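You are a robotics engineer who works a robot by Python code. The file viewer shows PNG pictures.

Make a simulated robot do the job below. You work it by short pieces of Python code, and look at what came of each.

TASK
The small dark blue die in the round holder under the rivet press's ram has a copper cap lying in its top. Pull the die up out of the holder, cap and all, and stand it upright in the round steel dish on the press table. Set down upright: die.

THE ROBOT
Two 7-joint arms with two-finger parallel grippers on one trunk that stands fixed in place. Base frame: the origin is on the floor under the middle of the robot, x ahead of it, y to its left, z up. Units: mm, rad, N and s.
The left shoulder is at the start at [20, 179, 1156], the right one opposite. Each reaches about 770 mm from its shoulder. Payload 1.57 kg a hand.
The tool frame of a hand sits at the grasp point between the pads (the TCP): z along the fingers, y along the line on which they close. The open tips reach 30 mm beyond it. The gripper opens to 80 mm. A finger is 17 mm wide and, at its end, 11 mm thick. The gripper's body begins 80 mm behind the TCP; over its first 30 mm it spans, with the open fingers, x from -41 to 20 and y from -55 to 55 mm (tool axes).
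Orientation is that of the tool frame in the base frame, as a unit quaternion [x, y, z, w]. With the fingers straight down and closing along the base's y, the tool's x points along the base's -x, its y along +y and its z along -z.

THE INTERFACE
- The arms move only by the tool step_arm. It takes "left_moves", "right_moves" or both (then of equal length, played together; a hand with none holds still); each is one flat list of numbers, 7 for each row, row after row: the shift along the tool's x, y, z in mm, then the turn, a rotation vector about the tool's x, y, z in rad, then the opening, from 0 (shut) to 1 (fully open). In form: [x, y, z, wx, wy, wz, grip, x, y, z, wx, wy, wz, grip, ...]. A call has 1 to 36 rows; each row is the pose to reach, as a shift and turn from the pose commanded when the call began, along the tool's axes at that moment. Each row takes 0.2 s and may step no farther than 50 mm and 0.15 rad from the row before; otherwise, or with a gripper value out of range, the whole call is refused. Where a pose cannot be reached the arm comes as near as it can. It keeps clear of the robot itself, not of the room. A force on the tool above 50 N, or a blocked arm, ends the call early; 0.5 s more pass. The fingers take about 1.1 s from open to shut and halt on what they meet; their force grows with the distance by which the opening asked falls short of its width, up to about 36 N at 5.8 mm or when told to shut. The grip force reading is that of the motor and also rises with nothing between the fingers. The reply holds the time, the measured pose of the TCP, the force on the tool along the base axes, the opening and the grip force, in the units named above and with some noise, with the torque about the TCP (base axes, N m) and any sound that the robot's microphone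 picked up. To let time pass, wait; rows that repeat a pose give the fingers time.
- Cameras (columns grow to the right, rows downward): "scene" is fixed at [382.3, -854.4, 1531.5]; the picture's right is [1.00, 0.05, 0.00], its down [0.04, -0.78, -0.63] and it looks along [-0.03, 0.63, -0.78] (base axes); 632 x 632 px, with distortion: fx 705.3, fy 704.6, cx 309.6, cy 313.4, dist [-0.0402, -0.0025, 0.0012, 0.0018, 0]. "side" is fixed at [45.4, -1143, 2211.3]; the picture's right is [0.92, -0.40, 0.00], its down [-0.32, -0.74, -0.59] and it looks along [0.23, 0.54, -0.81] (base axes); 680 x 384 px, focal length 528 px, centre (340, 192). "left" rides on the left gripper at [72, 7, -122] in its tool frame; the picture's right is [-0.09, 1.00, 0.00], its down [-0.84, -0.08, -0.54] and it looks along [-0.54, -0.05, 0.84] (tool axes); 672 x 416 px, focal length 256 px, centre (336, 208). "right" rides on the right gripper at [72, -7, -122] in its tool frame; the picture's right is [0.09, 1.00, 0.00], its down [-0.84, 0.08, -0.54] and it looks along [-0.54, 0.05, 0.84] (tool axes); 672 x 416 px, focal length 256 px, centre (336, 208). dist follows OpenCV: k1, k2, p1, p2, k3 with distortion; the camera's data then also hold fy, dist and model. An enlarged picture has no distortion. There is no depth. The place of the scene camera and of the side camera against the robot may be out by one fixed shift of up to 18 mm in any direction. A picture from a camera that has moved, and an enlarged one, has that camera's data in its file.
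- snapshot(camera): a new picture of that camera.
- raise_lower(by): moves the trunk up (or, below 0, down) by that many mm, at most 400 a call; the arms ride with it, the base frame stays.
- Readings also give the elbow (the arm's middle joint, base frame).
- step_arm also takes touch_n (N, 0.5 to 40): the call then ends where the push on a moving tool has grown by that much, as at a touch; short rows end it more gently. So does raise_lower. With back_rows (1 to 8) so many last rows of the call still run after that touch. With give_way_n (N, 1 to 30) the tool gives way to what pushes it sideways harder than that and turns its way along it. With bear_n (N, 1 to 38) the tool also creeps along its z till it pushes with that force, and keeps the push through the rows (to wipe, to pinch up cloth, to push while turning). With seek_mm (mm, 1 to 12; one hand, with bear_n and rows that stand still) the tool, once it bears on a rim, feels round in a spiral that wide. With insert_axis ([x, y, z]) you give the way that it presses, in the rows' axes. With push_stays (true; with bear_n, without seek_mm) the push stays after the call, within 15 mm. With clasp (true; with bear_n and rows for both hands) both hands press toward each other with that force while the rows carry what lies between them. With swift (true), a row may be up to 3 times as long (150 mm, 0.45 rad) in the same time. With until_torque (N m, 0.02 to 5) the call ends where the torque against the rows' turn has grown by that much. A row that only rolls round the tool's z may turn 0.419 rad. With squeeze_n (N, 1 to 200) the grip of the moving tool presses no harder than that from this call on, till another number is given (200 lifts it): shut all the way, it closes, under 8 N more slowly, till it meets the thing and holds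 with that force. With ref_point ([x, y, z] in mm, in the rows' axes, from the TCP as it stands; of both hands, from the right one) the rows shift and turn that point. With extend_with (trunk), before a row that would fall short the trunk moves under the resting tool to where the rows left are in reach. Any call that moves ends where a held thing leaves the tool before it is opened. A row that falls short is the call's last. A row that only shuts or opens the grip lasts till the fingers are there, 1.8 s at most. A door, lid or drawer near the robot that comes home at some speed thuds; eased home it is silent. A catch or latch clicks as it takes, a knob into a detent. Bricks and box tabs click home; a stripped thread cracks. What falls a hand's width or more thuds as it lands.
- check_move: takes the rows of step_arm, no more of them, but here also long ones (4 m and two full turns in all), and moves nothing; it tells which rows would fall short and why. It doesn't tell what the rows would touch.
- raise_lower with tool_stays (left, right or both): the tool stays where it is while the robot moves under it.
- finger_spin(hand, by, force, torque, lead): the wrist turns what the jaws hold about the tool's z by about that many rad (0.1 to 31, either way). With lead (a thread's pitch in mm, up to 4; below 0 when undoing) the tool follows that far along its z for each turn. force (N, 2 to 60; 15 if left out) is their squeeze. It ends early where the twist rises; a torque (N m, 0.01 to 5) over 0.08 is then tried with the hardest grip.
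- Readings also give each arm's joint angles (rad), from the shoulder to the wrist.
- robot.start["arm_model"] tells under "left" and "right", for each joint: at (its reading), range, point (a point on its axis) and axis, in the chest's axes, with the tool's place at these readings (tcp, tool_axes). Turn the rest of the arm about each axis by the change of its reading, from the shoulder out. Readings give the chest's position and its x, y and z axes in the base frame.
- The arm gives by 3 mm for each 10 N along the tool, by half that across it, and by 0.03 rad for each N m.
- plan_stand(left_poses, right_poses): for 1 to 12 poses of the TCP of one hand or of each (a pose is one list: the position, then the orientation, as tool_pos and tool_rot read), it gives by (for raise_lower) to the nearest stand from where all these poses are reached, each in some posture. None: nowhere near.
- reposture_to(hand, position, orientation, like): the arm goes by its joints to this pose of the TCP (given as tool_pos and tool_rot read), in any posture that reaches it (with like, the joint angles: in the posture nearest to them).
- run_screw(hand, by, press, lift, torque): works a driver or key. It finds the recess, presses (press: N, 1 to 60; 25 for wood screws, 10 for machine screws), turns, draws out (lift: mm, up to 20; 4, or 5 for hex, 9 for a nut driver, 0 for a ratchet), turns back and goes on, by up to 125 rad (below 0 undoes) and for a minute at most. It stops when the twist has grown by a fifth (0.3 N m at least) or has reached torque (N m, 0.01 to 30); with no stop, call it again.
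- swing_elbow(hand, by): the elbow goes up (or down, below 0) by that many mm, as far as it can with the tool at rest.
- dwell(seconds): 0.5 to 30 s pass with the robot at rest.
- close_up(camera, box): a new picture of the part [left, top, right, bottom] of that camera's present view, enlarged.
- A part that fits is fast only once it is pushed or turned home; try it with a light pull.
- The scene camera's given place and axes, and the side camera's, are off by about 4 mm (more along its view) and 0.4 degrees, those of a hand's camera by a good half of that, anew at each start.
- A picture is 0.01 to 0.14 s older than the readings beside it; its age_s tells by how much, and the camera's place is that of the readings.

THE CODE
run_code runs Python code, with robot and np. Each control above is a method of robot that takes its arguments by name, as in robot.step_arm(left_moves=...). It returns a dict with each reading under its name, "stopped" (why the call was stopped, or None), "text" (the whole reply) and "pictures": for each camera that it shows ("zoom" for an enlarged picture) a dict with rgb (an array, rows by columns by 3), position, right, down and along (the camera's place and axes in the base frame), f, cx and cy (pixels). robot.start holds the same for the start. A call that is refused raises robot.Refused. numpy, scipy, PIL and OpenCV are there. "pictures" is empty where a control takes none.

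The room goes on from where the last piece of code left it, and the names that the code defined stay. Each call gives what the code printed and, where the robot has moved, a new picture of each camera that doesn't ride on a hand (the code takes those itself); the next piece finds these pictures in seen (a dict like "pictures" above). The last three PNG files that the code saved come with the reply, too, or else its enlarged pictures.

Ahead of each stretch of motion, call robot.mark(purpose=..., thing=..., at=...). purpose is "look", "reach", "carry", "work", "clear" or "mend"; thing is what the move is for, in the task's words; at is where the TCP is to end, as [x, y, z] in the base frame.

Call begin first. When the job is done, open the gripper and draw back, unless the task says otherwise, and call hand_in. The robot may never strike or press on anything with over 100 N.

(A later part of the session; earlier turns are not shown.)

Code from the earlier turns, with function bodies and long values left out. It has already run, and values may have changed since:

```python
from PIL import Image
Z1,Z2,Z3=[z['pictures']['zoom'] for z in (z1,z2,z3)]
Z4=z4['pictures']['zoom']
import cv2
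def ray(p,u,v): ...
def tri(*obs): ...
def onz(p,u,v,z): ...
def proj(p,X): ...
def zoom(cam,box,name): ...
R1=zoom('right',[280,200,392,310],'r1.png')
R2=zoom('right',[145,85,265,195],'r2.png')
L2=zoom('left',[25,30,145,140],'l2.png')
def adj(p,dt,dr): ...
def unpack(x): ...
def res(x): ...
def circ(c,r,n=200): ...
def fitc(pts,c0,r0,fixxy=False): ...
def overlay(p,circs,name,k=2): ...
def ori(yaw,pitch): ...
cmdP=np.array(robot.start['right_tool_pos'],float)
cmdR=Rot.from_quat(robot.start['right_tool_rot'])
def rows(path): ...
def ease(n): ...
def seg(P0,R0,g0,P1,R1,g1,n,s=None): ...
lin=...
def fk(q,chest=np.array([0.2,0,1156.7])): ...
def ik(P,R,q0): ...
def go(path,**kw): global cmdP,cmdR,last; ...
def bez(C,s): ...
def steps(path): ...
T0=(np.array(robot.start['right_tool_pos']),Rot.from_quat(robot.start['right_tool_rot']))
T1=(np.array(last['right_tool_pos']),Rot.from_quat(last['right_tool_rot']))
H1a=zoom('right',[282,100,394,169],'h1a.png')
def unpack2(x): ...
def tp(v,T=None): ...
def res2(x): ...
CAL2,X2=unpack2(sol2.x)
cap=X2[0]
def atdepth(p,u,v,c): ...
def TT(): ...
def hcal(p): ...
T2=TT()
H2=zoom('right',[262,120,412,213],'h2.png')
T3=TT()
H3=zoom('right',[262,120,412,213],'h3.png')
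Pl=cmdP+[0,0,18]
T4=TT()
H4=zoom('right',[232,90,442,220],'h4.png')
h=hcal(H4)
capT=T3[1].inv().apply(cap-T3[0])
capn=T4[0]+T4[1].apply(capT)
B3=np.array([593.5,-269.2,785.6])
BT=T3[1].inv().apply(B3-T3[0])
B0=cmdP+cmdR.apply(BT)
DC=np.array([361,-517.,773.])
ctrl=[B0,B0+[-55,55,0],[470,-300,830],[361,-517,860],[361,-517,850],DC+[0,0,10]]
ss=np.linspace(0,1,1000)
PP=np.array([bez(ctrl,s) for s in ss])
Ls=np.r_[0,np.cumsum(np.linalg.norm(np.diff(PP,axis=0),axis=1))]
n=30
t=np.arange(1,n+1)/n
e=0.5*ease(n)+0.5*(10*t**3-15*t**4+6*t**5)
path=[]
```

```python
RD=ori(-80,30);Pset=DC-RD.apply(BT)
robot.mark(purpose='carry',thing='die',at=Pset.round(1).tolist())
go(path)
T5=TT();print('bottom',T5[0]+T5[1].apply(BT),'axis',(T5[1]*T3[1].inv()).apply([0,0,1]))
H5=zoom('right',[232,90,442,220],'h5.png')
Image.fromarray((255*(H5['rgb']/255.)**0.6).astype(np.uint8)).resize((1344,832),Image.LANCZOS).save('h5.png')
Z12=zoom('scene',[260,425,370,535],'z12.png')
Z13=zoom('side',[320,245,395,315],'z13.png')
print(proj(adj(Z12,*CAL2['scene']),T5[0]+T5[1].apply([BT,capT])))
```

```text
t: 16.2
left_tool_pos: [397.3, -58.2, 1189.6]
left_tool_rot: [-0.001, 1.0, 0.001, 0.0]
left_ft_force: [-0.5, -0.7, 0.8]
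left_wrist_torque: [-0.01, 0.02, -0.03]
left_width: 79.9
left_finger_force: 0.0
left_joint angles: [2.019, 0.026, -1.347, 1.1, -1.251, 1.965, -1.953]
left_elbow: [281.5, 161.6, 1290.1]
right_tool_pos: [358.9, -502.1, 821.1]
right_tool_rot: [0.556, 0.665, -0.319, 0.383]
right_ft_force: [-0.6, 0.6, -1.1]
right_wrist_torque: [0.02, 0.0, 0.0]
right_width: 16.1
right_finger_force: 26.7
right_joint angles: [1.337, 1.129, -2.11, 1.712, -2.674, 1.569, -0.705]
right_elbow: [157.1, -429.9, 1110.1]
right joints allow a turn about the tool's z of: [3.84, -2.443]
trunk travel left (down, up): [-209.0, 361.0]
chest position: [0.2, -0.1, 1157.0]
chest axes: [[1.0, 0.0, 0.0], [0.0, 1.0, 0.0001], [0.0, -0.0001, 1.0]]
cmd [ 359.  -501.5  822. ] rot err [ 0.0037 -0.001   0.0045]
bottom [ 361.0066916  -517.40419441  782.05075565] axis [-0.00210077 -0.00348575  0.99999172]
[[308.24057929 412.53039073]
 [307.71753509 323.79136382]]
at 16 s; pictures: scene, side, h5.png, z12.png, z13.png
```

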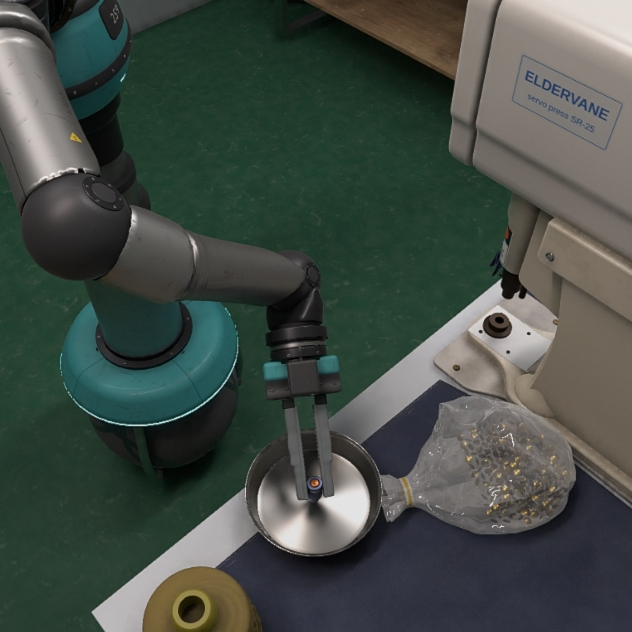

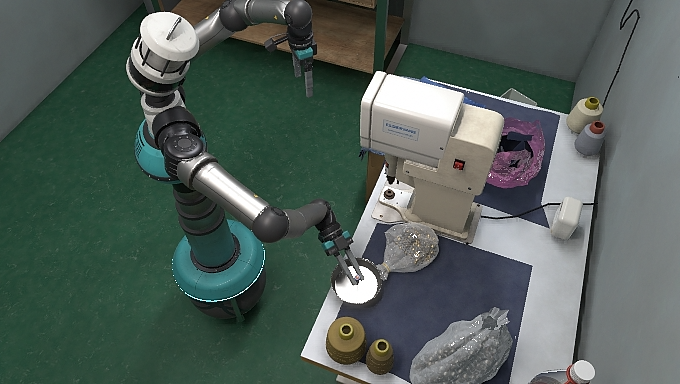

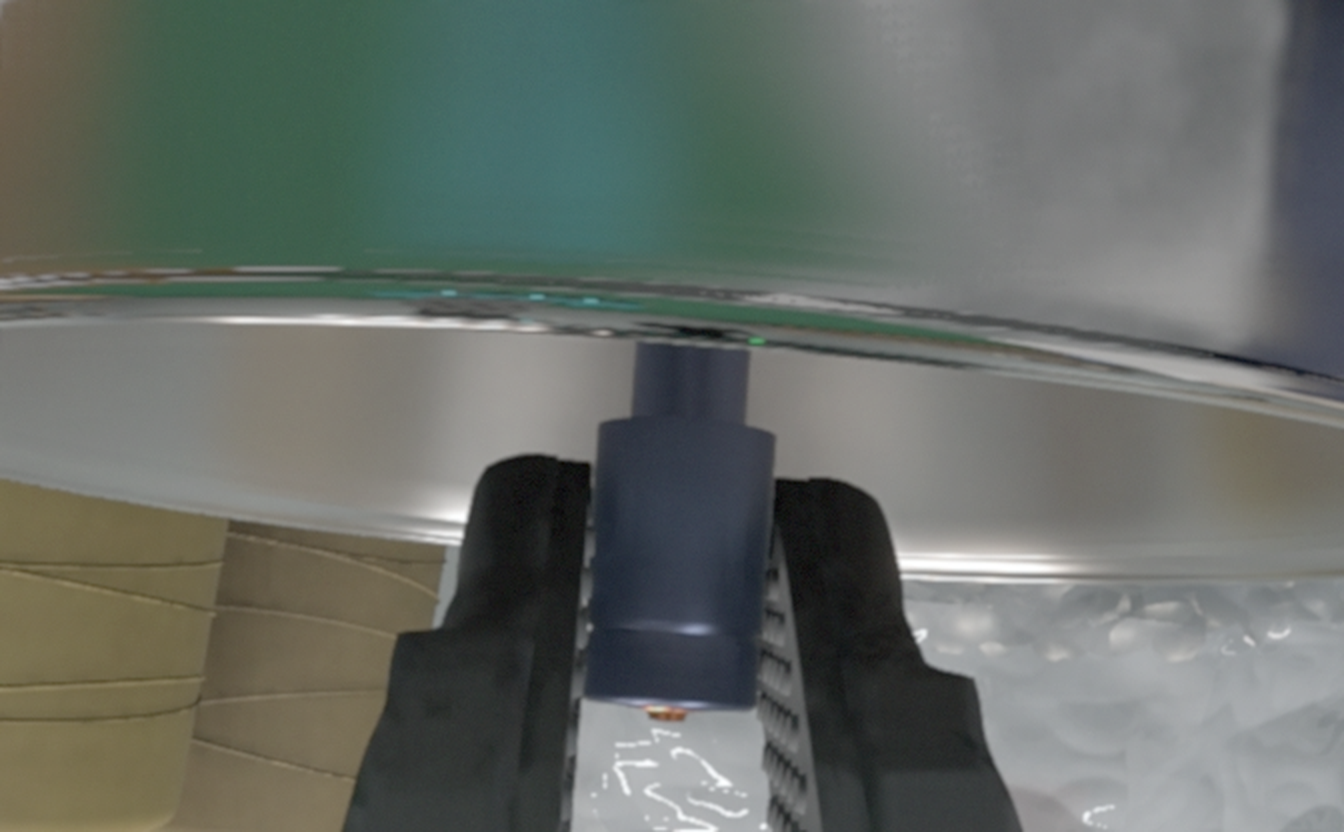

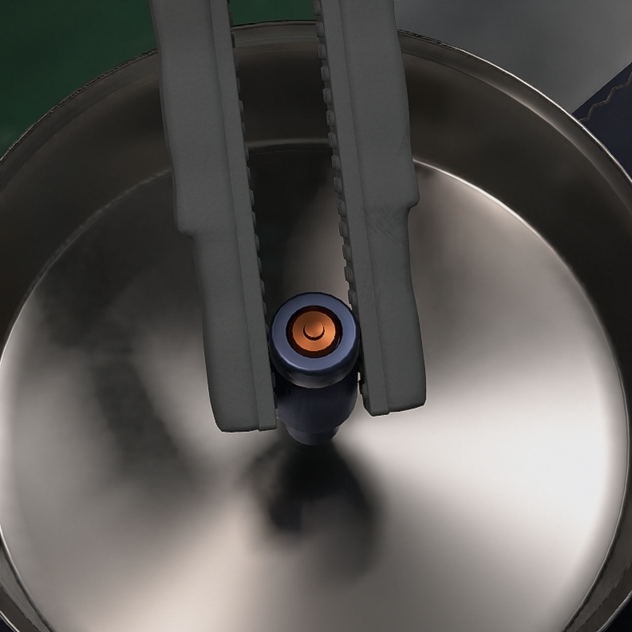

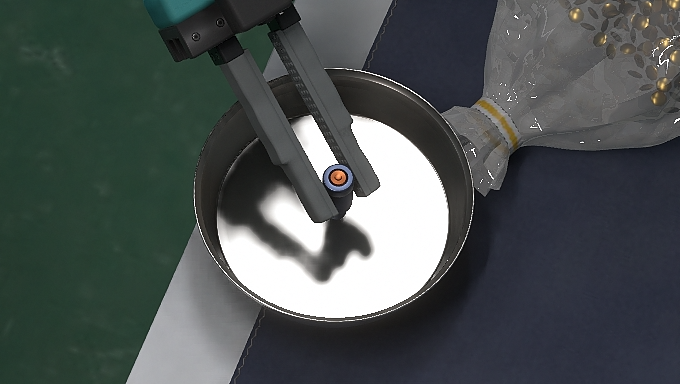

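```python
go(seg(cmdP,cmdR,0,cmdP-[0,0,18],cmdR,0,20,lin(20)),touch_n=2.0)
T6=TT();print('bottom',T6[0]+T6[1].apply(BT),'axis',(T6[1]*T3[1].inv()).apply([0,0,1]))
H6=zoom('right',[232,90,442,220],'h6.png')
Image.fromarray((255*(H6['rgb']/255.)**0.6).astype(np.uint8)).resize((1344,832),Image.LANCZOS).save('h6.png')
Z14=zoom('scene',[260,425,370,535],'z14.png')
Z15=zoom('side',[320,245,395,315],'z15.png')
```

```text
t: 19.4
left_tool_pos: [397.2, -58.0, 1189.6]
left_tool_rot: [-0.001, 1.0, 0.001, 0.0]
left_ft_force: [0.3, 0.0, 0.2]
left_wrist_torque: [-0.01, -0.01, -0.03]
left_width: 79.9
left_finger_force: 0.1
left_joint angles: [2.019, 0.026, -1.347, 1.1, -1.251, 1.965, -1.953]
left_elbow: [281.5, 161.6, 1290.1]
right_tool_pos: [357.6, -502.6, 811.8]
right_tool_rot: [0.556, 0.664, -0.32, 0.384]
right_ft_force: [0.7, -0.2, -0.3]
right_wrist_torque: [-0.01, 0.0, 0.05]
right_width: 16.1
right_finger_force: 27.3
right_joint angles: [1.314, 1.112, -2.112, 1.689, -2.676, 1.557, -0.686]
right_elbow: [160.4, -431.0, 1107.4]
right joints allow a turn about the tool's z of: [3.84, -2.443]
trunk travel left (down, up): [-210.0, 360.0]
chest position: [0.2, 0.0, 1157.0]
chest axes: [[1.0, 0.0, 0.0], [0.0, 1.0, 0.0], [0.0, 0.0, 1.0]]
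stopped in row 13 (right hand): the force on the tool changed by as much as was asked; the commanded pose now lies on the row's line, as far along as the tool got
cmd [ 357.6 -502.6  811.8] rot err [0. 0. 0.]
bottom [ 359.72604132 -518.02703295  772.80017176] axis [-3.08732564e-03 -4.02086660e-04  9.99995153e-01]
at 19 s; pictures: scene, side, h6.png, z14.png, z15.png
```

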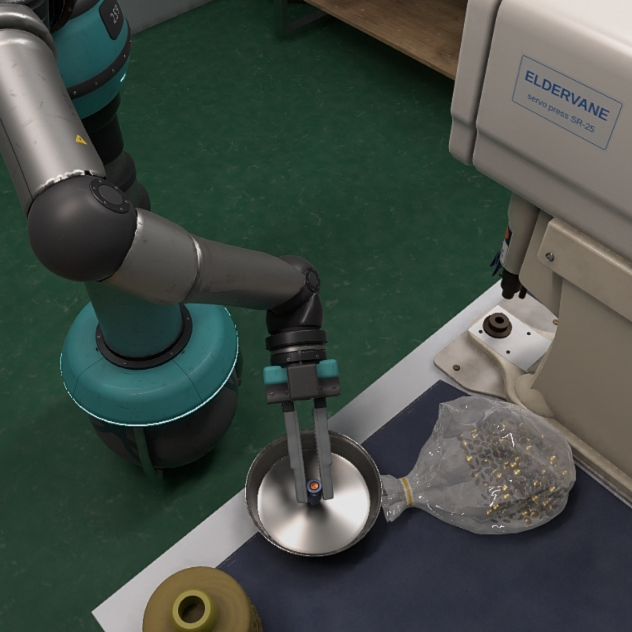

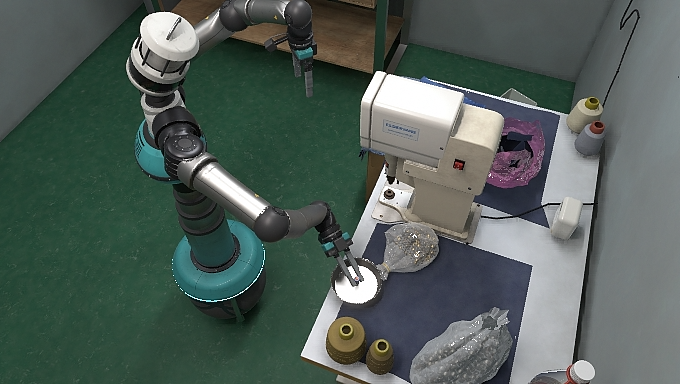

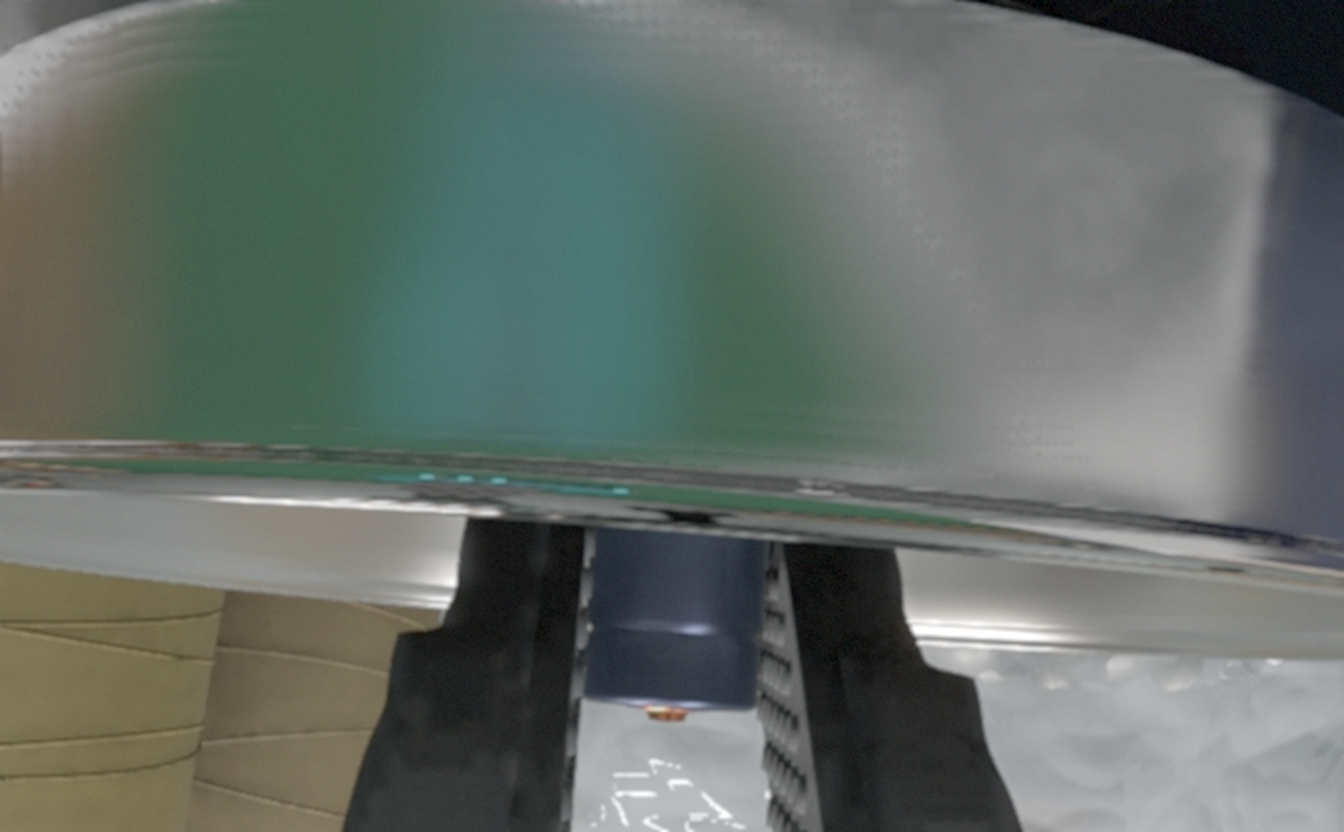

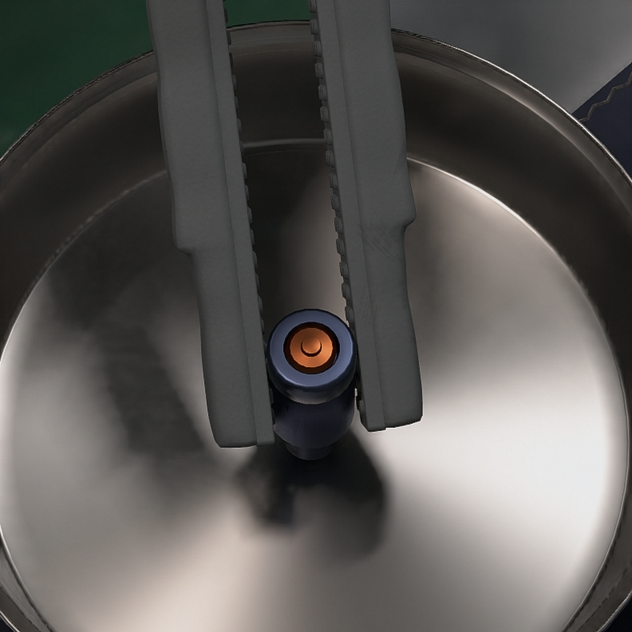

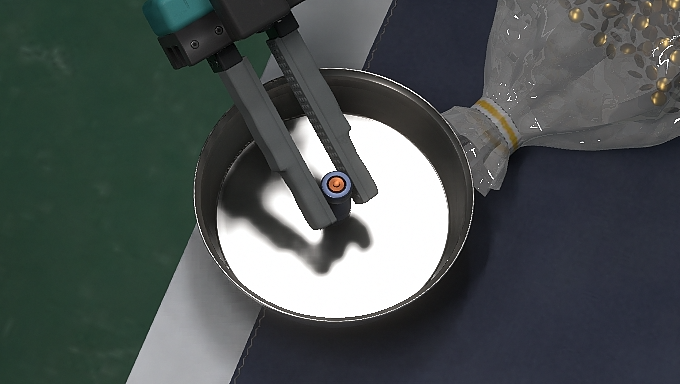

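```python
h=hcal(H6);s_=adj(Z14,*CAL2['scene']);d_=adj(Z15,*CAL2['side'])
print('cap by cams',tri((h,333,360),(s_,311,347),(d_,336,184)),'by arm',T6[0]+T6[1].apply(capT))
A_=lambda p,c:adj(p,*CAL2[c])
print('rim',fitc([(A_(Z3,'scene'),[(58,315),(310,68),(564,315),(310,544)]),(A_(Z4,'side'),[(194,166),(333,41),(473,166),(333,293)]),(A_(R2,'right'),[(153,165),(275,37),(500,240),(375,365)]),(A_(L2,'left'),[(139,140),(228,47),(400,386)])],[361,-516,800],70))
print('floor',fitc([(A_(Z3,'scene'),[(104,340),(310,146),(518,340)]),(A_(Z4,'side'),[(217,188),(333,86),(448,188)]),(A_(R2,'right'),[(216,155),(385,320)]),(A_(L2,'left'),[(226,150),(440,349)])],[361,-516,770],60))
def oncyl(p,u,v,c,r,far):
    o,d=ray(p,u,v);a=d[:2]@d[:2];b=2*d[:2]@(o[:2]-c[:2]);cc=(o[:2]-c[:2])@(o[:2]-c[:2])-r*r
    t=(-b+(1 if far else -1)*np.sqrt(b*b-4*a*cc))/(2*a);return (o+t*d).round(1)
print('rim top by hand cam',oncyl(h,337,266.5,DC,74,0),oncyl(h,465,323,DC,74,1),oncyl(h,220,304,DC,74,1))
```

```text
cap by cams (array([ 360.4, -519.6,  816.1]), [1.3, 1.2, 0.4]) by arm [ 359.61914986 -518.08342004  812.37445413]
rim (array([ 360.6, -516.9,  802.7,   74.7]), np.float64(1.15))
floor (array([ 360.9, -517.2,  773.6,   63. ]), np.float64(0.87))
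rim top by hand cam [ 341.8 -445.5  804.6] [ 407.7 -574.4  805. ] [ 342.6 -588.7  804.9]
at 19 s; pictures: none, as the robot has not moved
```

```python
for T,H in((T0,R1),(T1,H1a),(T2,H2),(T3,H3),(T4,H4),(T5,H5),(T6,H6)):
    print(T[1].inv().apply(H['position']-T[0]).round(2),T[1].inv().apply(H['along']).round(4))
c6=T6[0]+T6[1].apply(capT)
print('cap top',atdepth(h,333,360,c6))
h5=hcal(H5);c5=T5[0]+T5[1].apply(capT)
print('before: cap top',atdepth(h5,333,360,c5),'rim',oncyl(h5,346,173,DC,74,0),oncyl(h5,465,290,DC,74,1))
# stem foot against the dish's floor centre in the scene camera
Z16=zoom('scene',[295,470,335,515],'z16.png');s16=A_(Z16,'scene')
cxy=onz(s_,311,347,813.5);print(cxy)
im=(255*(Z16['rgb']/255.)**0.5).astype(np.uint8)
u,v=proj(s16,np.r_[cxy[:2],790]).astype(int);k=5
im=cv2.resize(im[v-100:v+100,u-100:u+100],None,fx=k,fy=k,interpolation=cv2.INTER_CUBIC)
for zz,r in((773.8,5.3),):
    P=(proj(s16,circ(np.r_[cxy[:2],zz],r))-[u-100,v-100]+.5)*k-.5
    cv2.polylines(im,[np.round(P*8).astype(np.int32)],True,(0,255,0),1,cv2.LINE_AA,3)
Image.fromarray(im).save('z16.png')
```

```text
[  72.3   -7.1 -120.9] [-0.5398  0.0501  0.8404]
[  73.41   -5.39 -120.48] [-0.5417  0.0492  0.8391]
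[  73.06   -5.95 -122.11] [-0.5398  0.0527  0.8401]
[  72.24   -6.05 -122.59] [-0.5388  0.046   0.8413]
[  73.88   -5.68 -120.98] [-0.5383  0.0491  0.8412]
[  71.69   -7.51 -120.82] [-0.5389  0.0491  0.8409]
[  71.81   -7.2  -122.52] [-0.5391  0.0511  0.8407]
cap top [ 358.8 -518.3  816. ]
before: cap top [ 359.5 -517.9  824.4] rim [ 342.7 -445.3  804.3] [ 407.5 -574.6  804.4]
[ 361.6 -518.4  813.5]
at 19 s; pictures: z16.png
```

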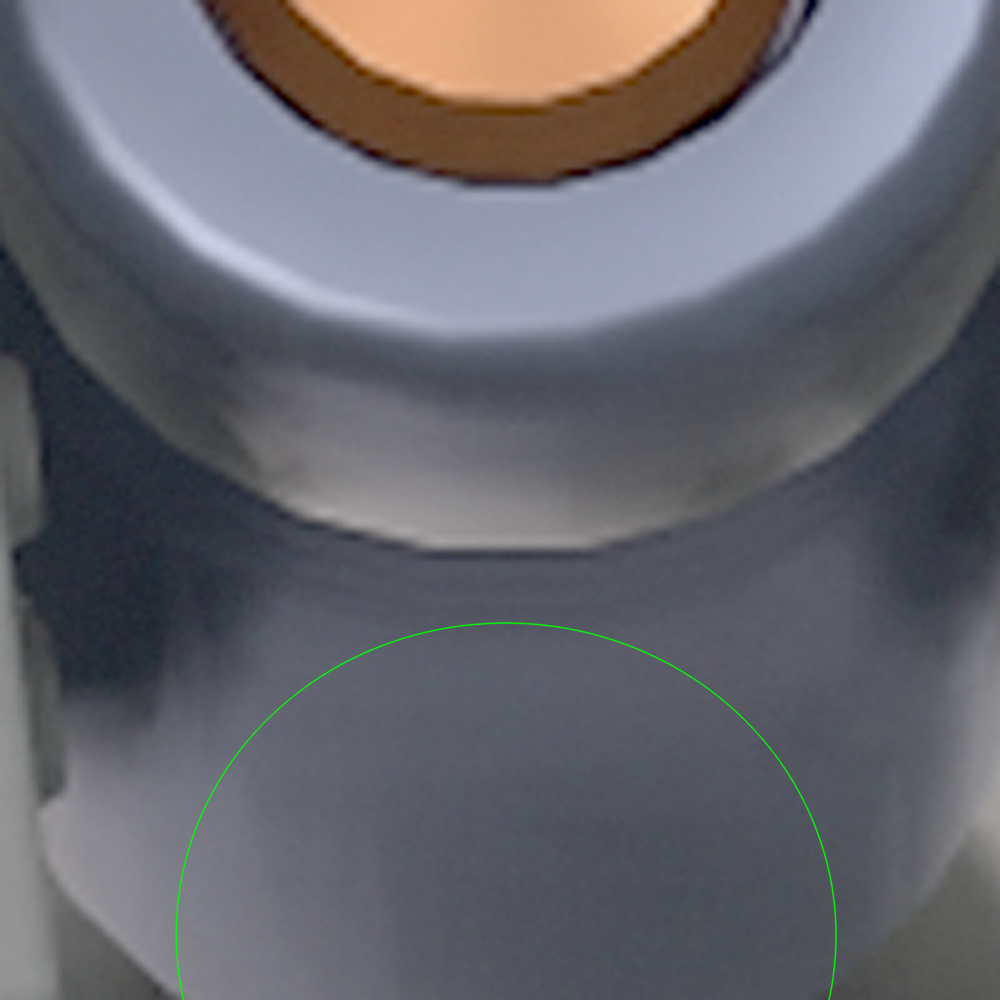

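```python
cmdR=RD;cmdP=np.array([359.0,-501.5,811.8])
go(seg(cmdP,cmdR,0,cmdP-[0,0,4],cmdR,0,10,lin(10)),touch_n=3.0)
T7=TT();print('bottom',T7[0]+T7[1].apply(BT),'axis',(T7[1]*T3[1].inv()).apply([0,0,1]))
H7=zoom('right',[232,90,442,220],'h7.png')
Image.fromarray((255*(H7['rgb']/255.)**0.6).astype(np.uint8)).resize((1344,832),Image.LANCZOS).save('h7.png')
print('cap top',atdepth(hcal(H7),333,360,c6))
Z17=zoom('scene',[260,425,370,535],'z17.png')
```

```text
t: 21.0
left_tool_pos: [397.2, -58.0, 1189.6]
left_tool_rot: [-0.001, 1.0, 0.001, 0.0]
left_ft_force: [0.2, 0.0, 0.1]
left_wrist_torque: [-0.02, -0.01, -0.02]
left_width: 79.9
left_finger_force: 0.0
left_joint angles: [2.019, 0.026, -1.347, 1.1, -1.251, 1.965, -1.953]
left_elbow: [281.5, 161.6, 1290.1]
right_tool_pos: [357.6, -502.5, 811.8]
right_tool_rot: [0.556, 0.664, -0.32, 0.383]
right_ft_force: [0.2, 0.0, 0.2]
right_wrist_torque: [0.02, 0.03, 0.0]
right_width: 16.1
right_finger_force: 27.3
right_joint angles: [1.314, 1.112, -2.11, 1.689, -2.676, 1.557, -0.686]
right_elbow: [160.4, -431.0, 1107.4]
right joints allow a turn about the tool's z of: [3.84, -2.443]
trunk travel left (down, up): [-210.0, 360.0]
chest position: [0.2, 0.0, 1157.0]
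chest axes: [[1.0, 0.0, 0.0], [0.0, 1.0, 0.0], [0.0, 0.0, 1.0]]
stopped in row 5 (right hand): the force on the tool changed by as much as was asked; the commanded pose now lies on the row's line, as far along as the tool got
cmd [ 357.6 -502.5  811.8] rot err [0. 0. 0.]
bottom [ 359.66434587 -517.88497412  772.78024798] axis [-0.00175928 -0.00151308  0.99999731]
cap top [ 358.8 -518.3  815.9]
at 21 s; pictures: scene, side, h7.png, z17.png
```

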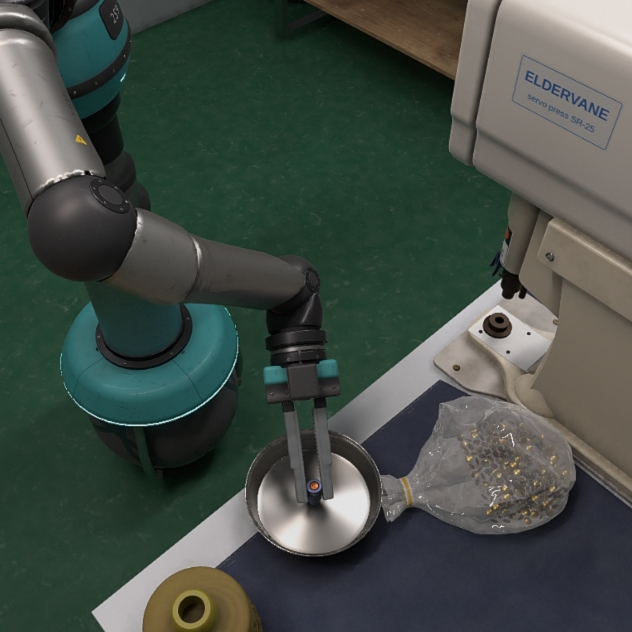

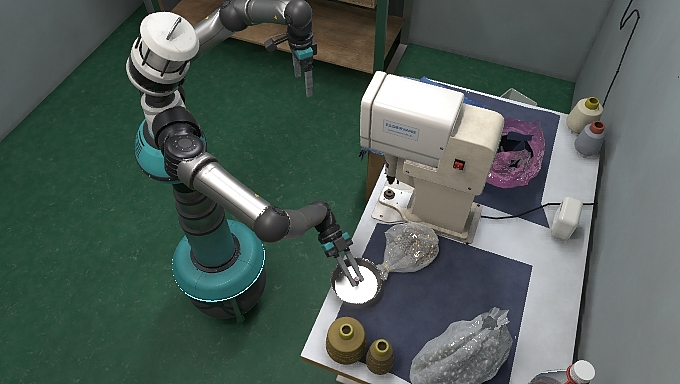

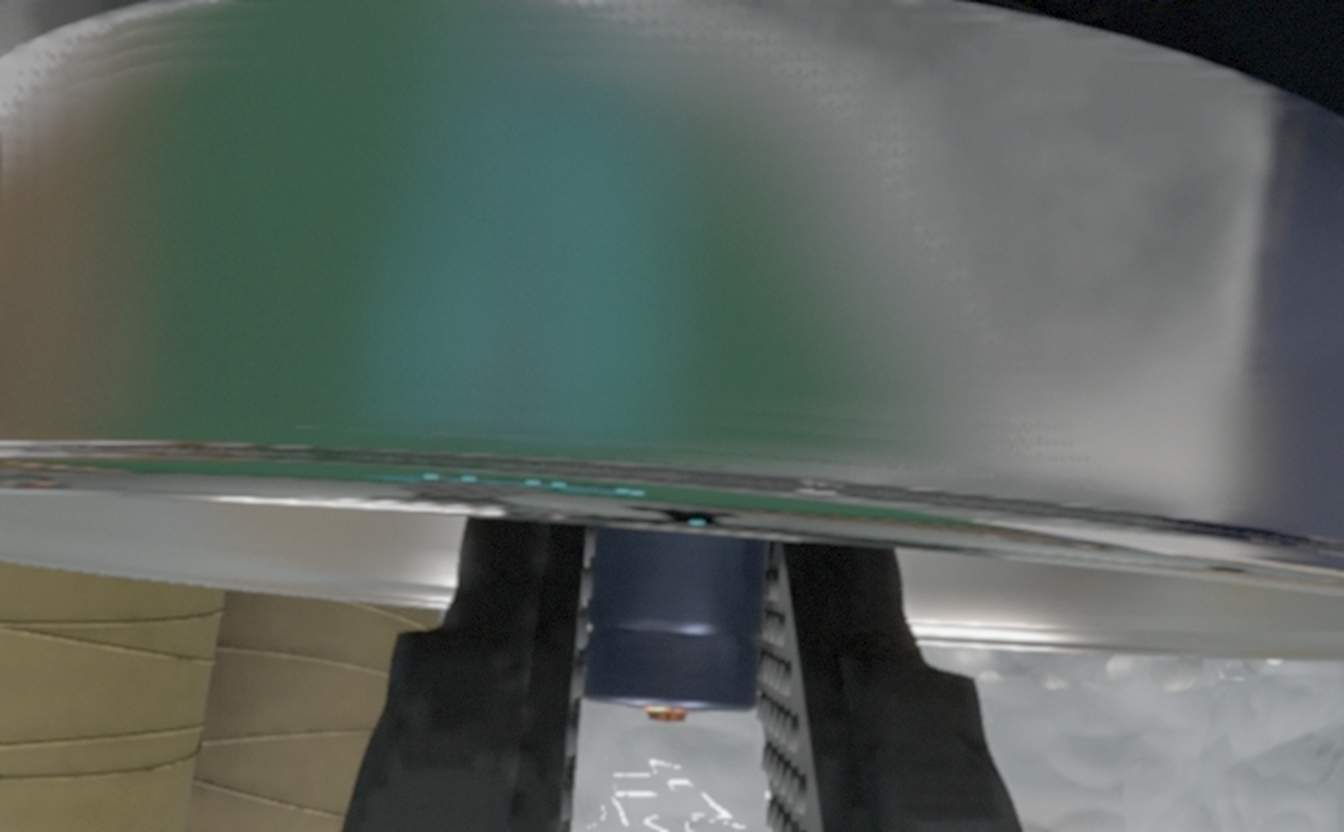

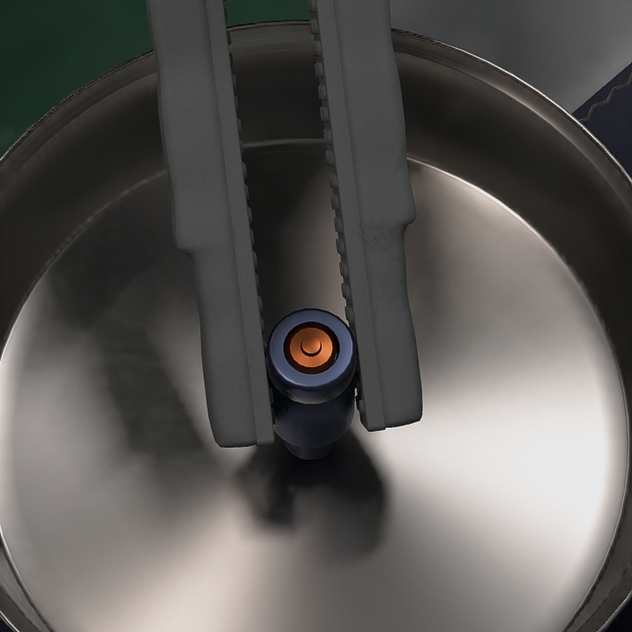

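```python
cmdR=RD;zd=RD.apply([0,0,1]);Pend=cmdP-85*zd+[0,0,65]
robot.mark(purpose='clear',thing='die',at=Pend.round(1).tolist())
go([(cmdP,cmdR,0.26),(cmdP,cmdR,0.5)])
H8=zoom('right',[232,90,442,220],'h8.png')
Z18=zoom('scene',[260,425,370,535],'z18.png')
n=12
path=[(bez([cmdP,cmdP-35*zd+[0,0,15],Pend],s),RD,0.5+0.5*s) for s in ease(n)]
print(steps(path));print(robot.check_move(right_moves=rows(path))['text'])
```

```text
t: 21.9
left_tool_pos: [397.2, -58.1, 1189.6]
left_tool_rot: [-0.001, 1.0, 0.001, 0.0]
left_ft_force: [0.9, 0.9, 0.6]
left_mean force: [0.05, -0.33, 0.25]
left_wrist_torque: [-0.02, -0.02, 0.0]
left_width: 79.9
left_finger_force: 0.1
left_joint angles: [2.019, 0.026, -1.347, 1.1, -1.251, 1.965, -1.953]
left_elbow: [281.5, 161.6, 1290.1]
right_tool_pos: [358.6, -502.7, 811.7]
right_tool_rot: [0.556, 0.665, -0.319, 0.383]
right_ft_force: [-0.9, -1.3, -0.6]
right_mean force: [-0.06, 0.2, 0.23]
right_wrist_torque: [0.01, 0.01, 0.02]
right_width: 40.1
right_finger_force: 0.1
right_joint angles: [1.314, 1.114, -2.11, 1.688, -2.677, 1.555, -0.688]
right_elbow: [160.4, -431.0, 1107.4]
right joints allow a turn about the tool's z of: [3.84, -2.443]
trunk travel left (down, up): [-210.0, 360.0]
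chest position: [0.2, 0.0, 1157.0]
chest axes: [[1.0, 0.0, 0.0], [0.0, 1.0, 0.0], [0.0, 0.0, 1.0]]
cmd [ 357.6 -502.5  811.8] rot err [ 0.0037 -0.001   0.0045]
(array([ 1.5,  4.6,  7.7, 10.9, 13.8, 16.2, 17.6, 17.7, 16.2, 13. ,  8.5,
        2.9]), 0.0)
every row is in reach
at 22 s; pictures: scene, side, h8.png, z18.png
```

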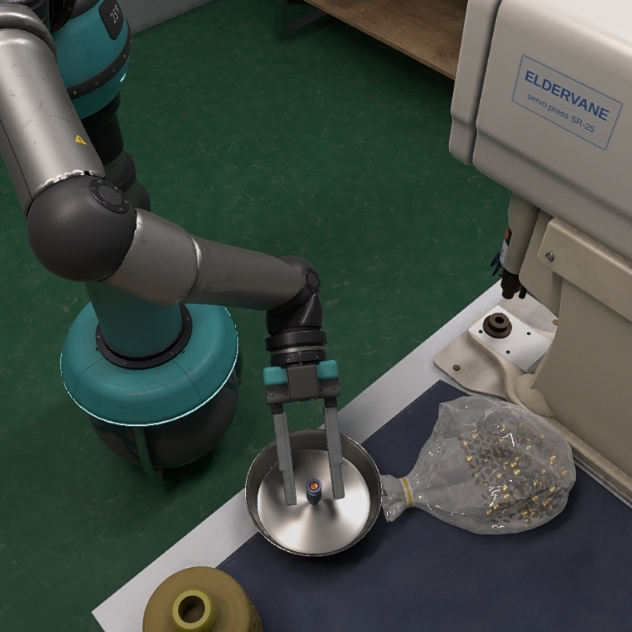

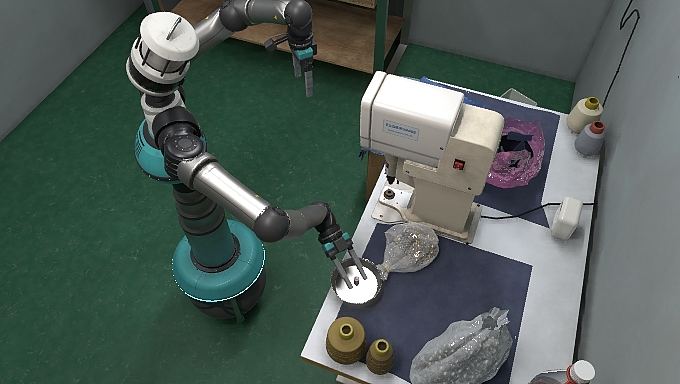

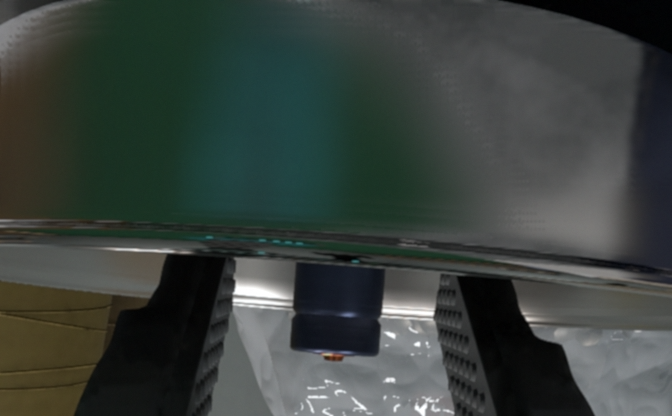

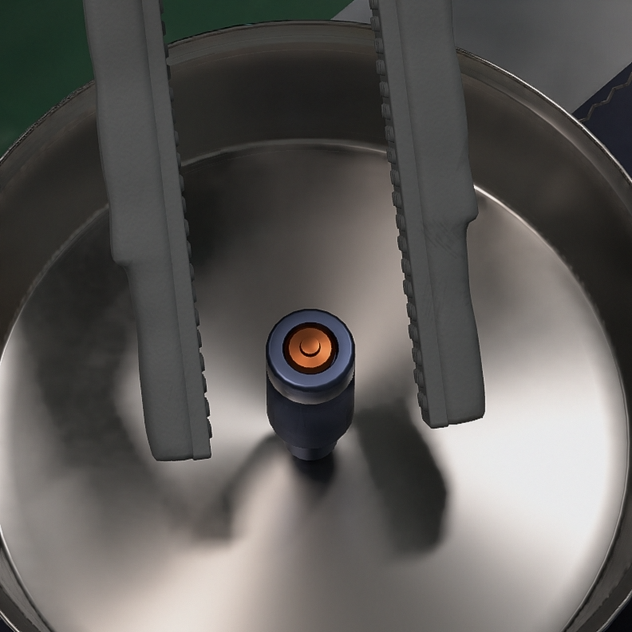

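```python
go(path)
H9=zoom('right',[232,0,442,130],'h9.png')
Z19=zoom('scene',[230,410,400,580],'z19.png')
Z20=zoom('scene',[450,255,560,365],'z20.png')
```

```text
t: 24.6
left_tool_pos: [397.2, -58.1, 1189.6]
left_tool_rot: [-0.001, 1.0, 0.001, 0.0]
left_ft_force: [0.3, 1.1, 0.3]
left_wrist_torque: [0.03, 0.0, -0.02]
left_width: 79.9
left_finger_force: 0.1
left_joint angles: [2.019, 0.026, -1.347, 1.1, -1.251, 1.965, -1.953]
left_elbow: [281.5, 161.6, 1290.1]
right_tool_pos: [346.4, -428.8, 919.4]
right_tool_rot: [0.559, 0.662, -0.32, 0.383]
right_ft_force: [0.5, -0.7, -0.4]
right_wrist_torque: [-0.01, -0.02, 0.0]
right_width: 77.5
right_finger_force: 0.0
right_joint angles: [1.508, 1.175, -1.991, 2.091, -2.552, 1.958, -0.759]
right_elbow: [155.5, -439.2, 1136.7]
right joints allow a turn about the tool's z of: [3.84, -2.443]
trunk travel left (down, up): [-210.0, 360.0]
chest position: [0.2, 0.0, 1157.0]
chest axes: [[1.0, 0.0, 0.0], [0.0, 1.0, 0.0], [0.0, 0.0, 1.0]]
cmd [ 344.8 -430.   919.3] rot err [ 0.0028 -0.0041 -0.0036]
at 25 s; pictures: scene, side, h9.png, z19.png, z20.png
```

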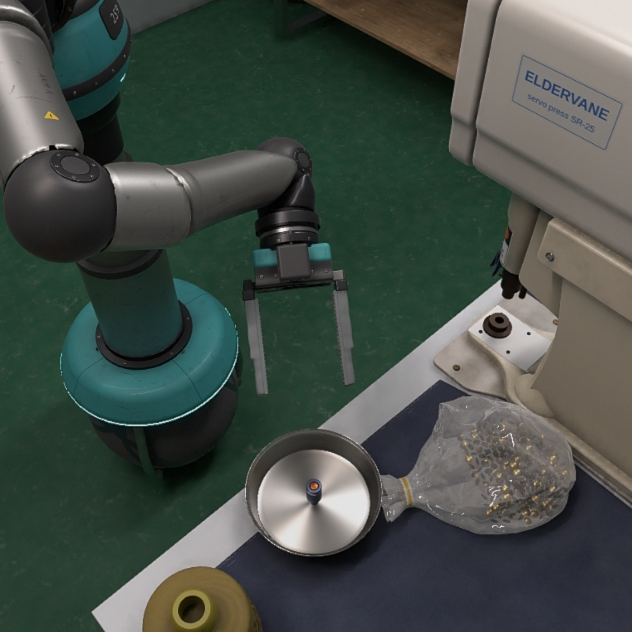

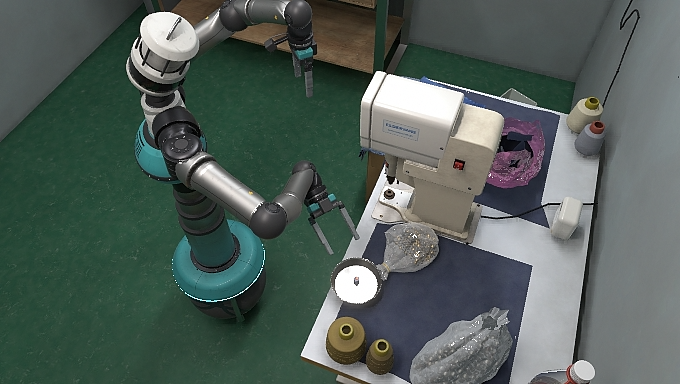

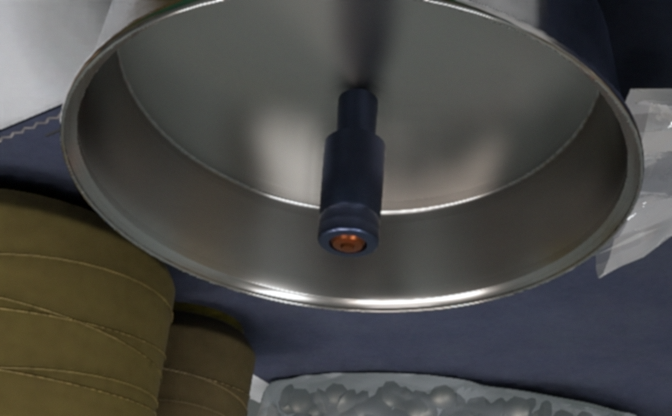

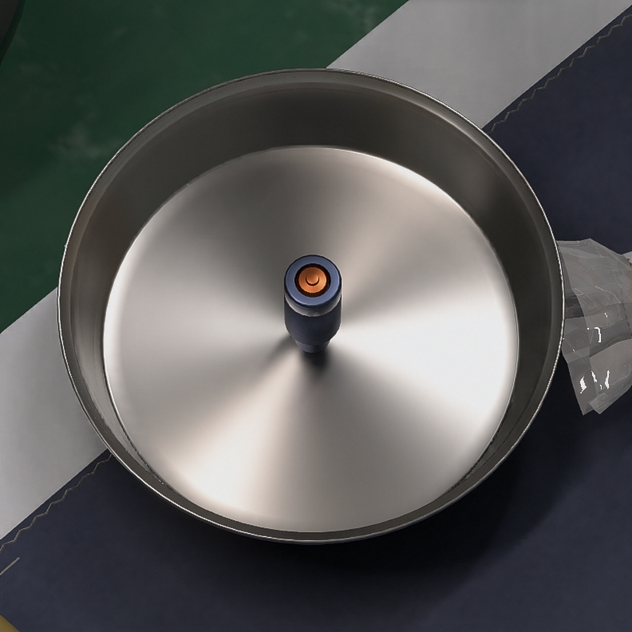

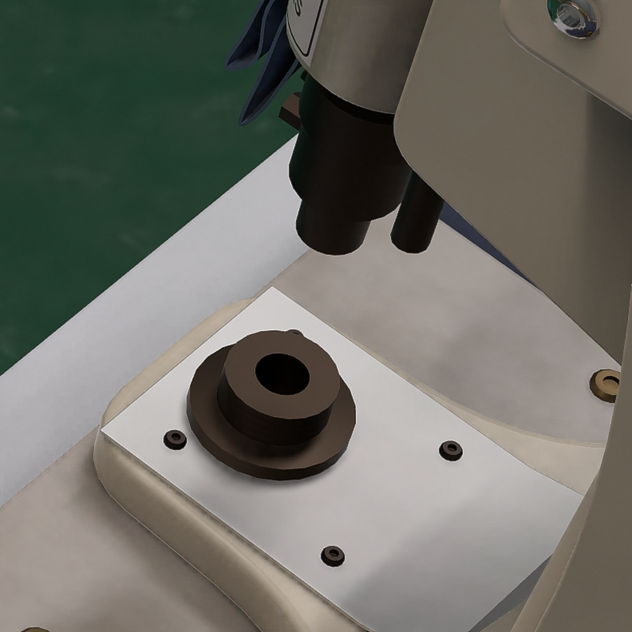

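Request:
hand_in()

```text
Handed in.
```

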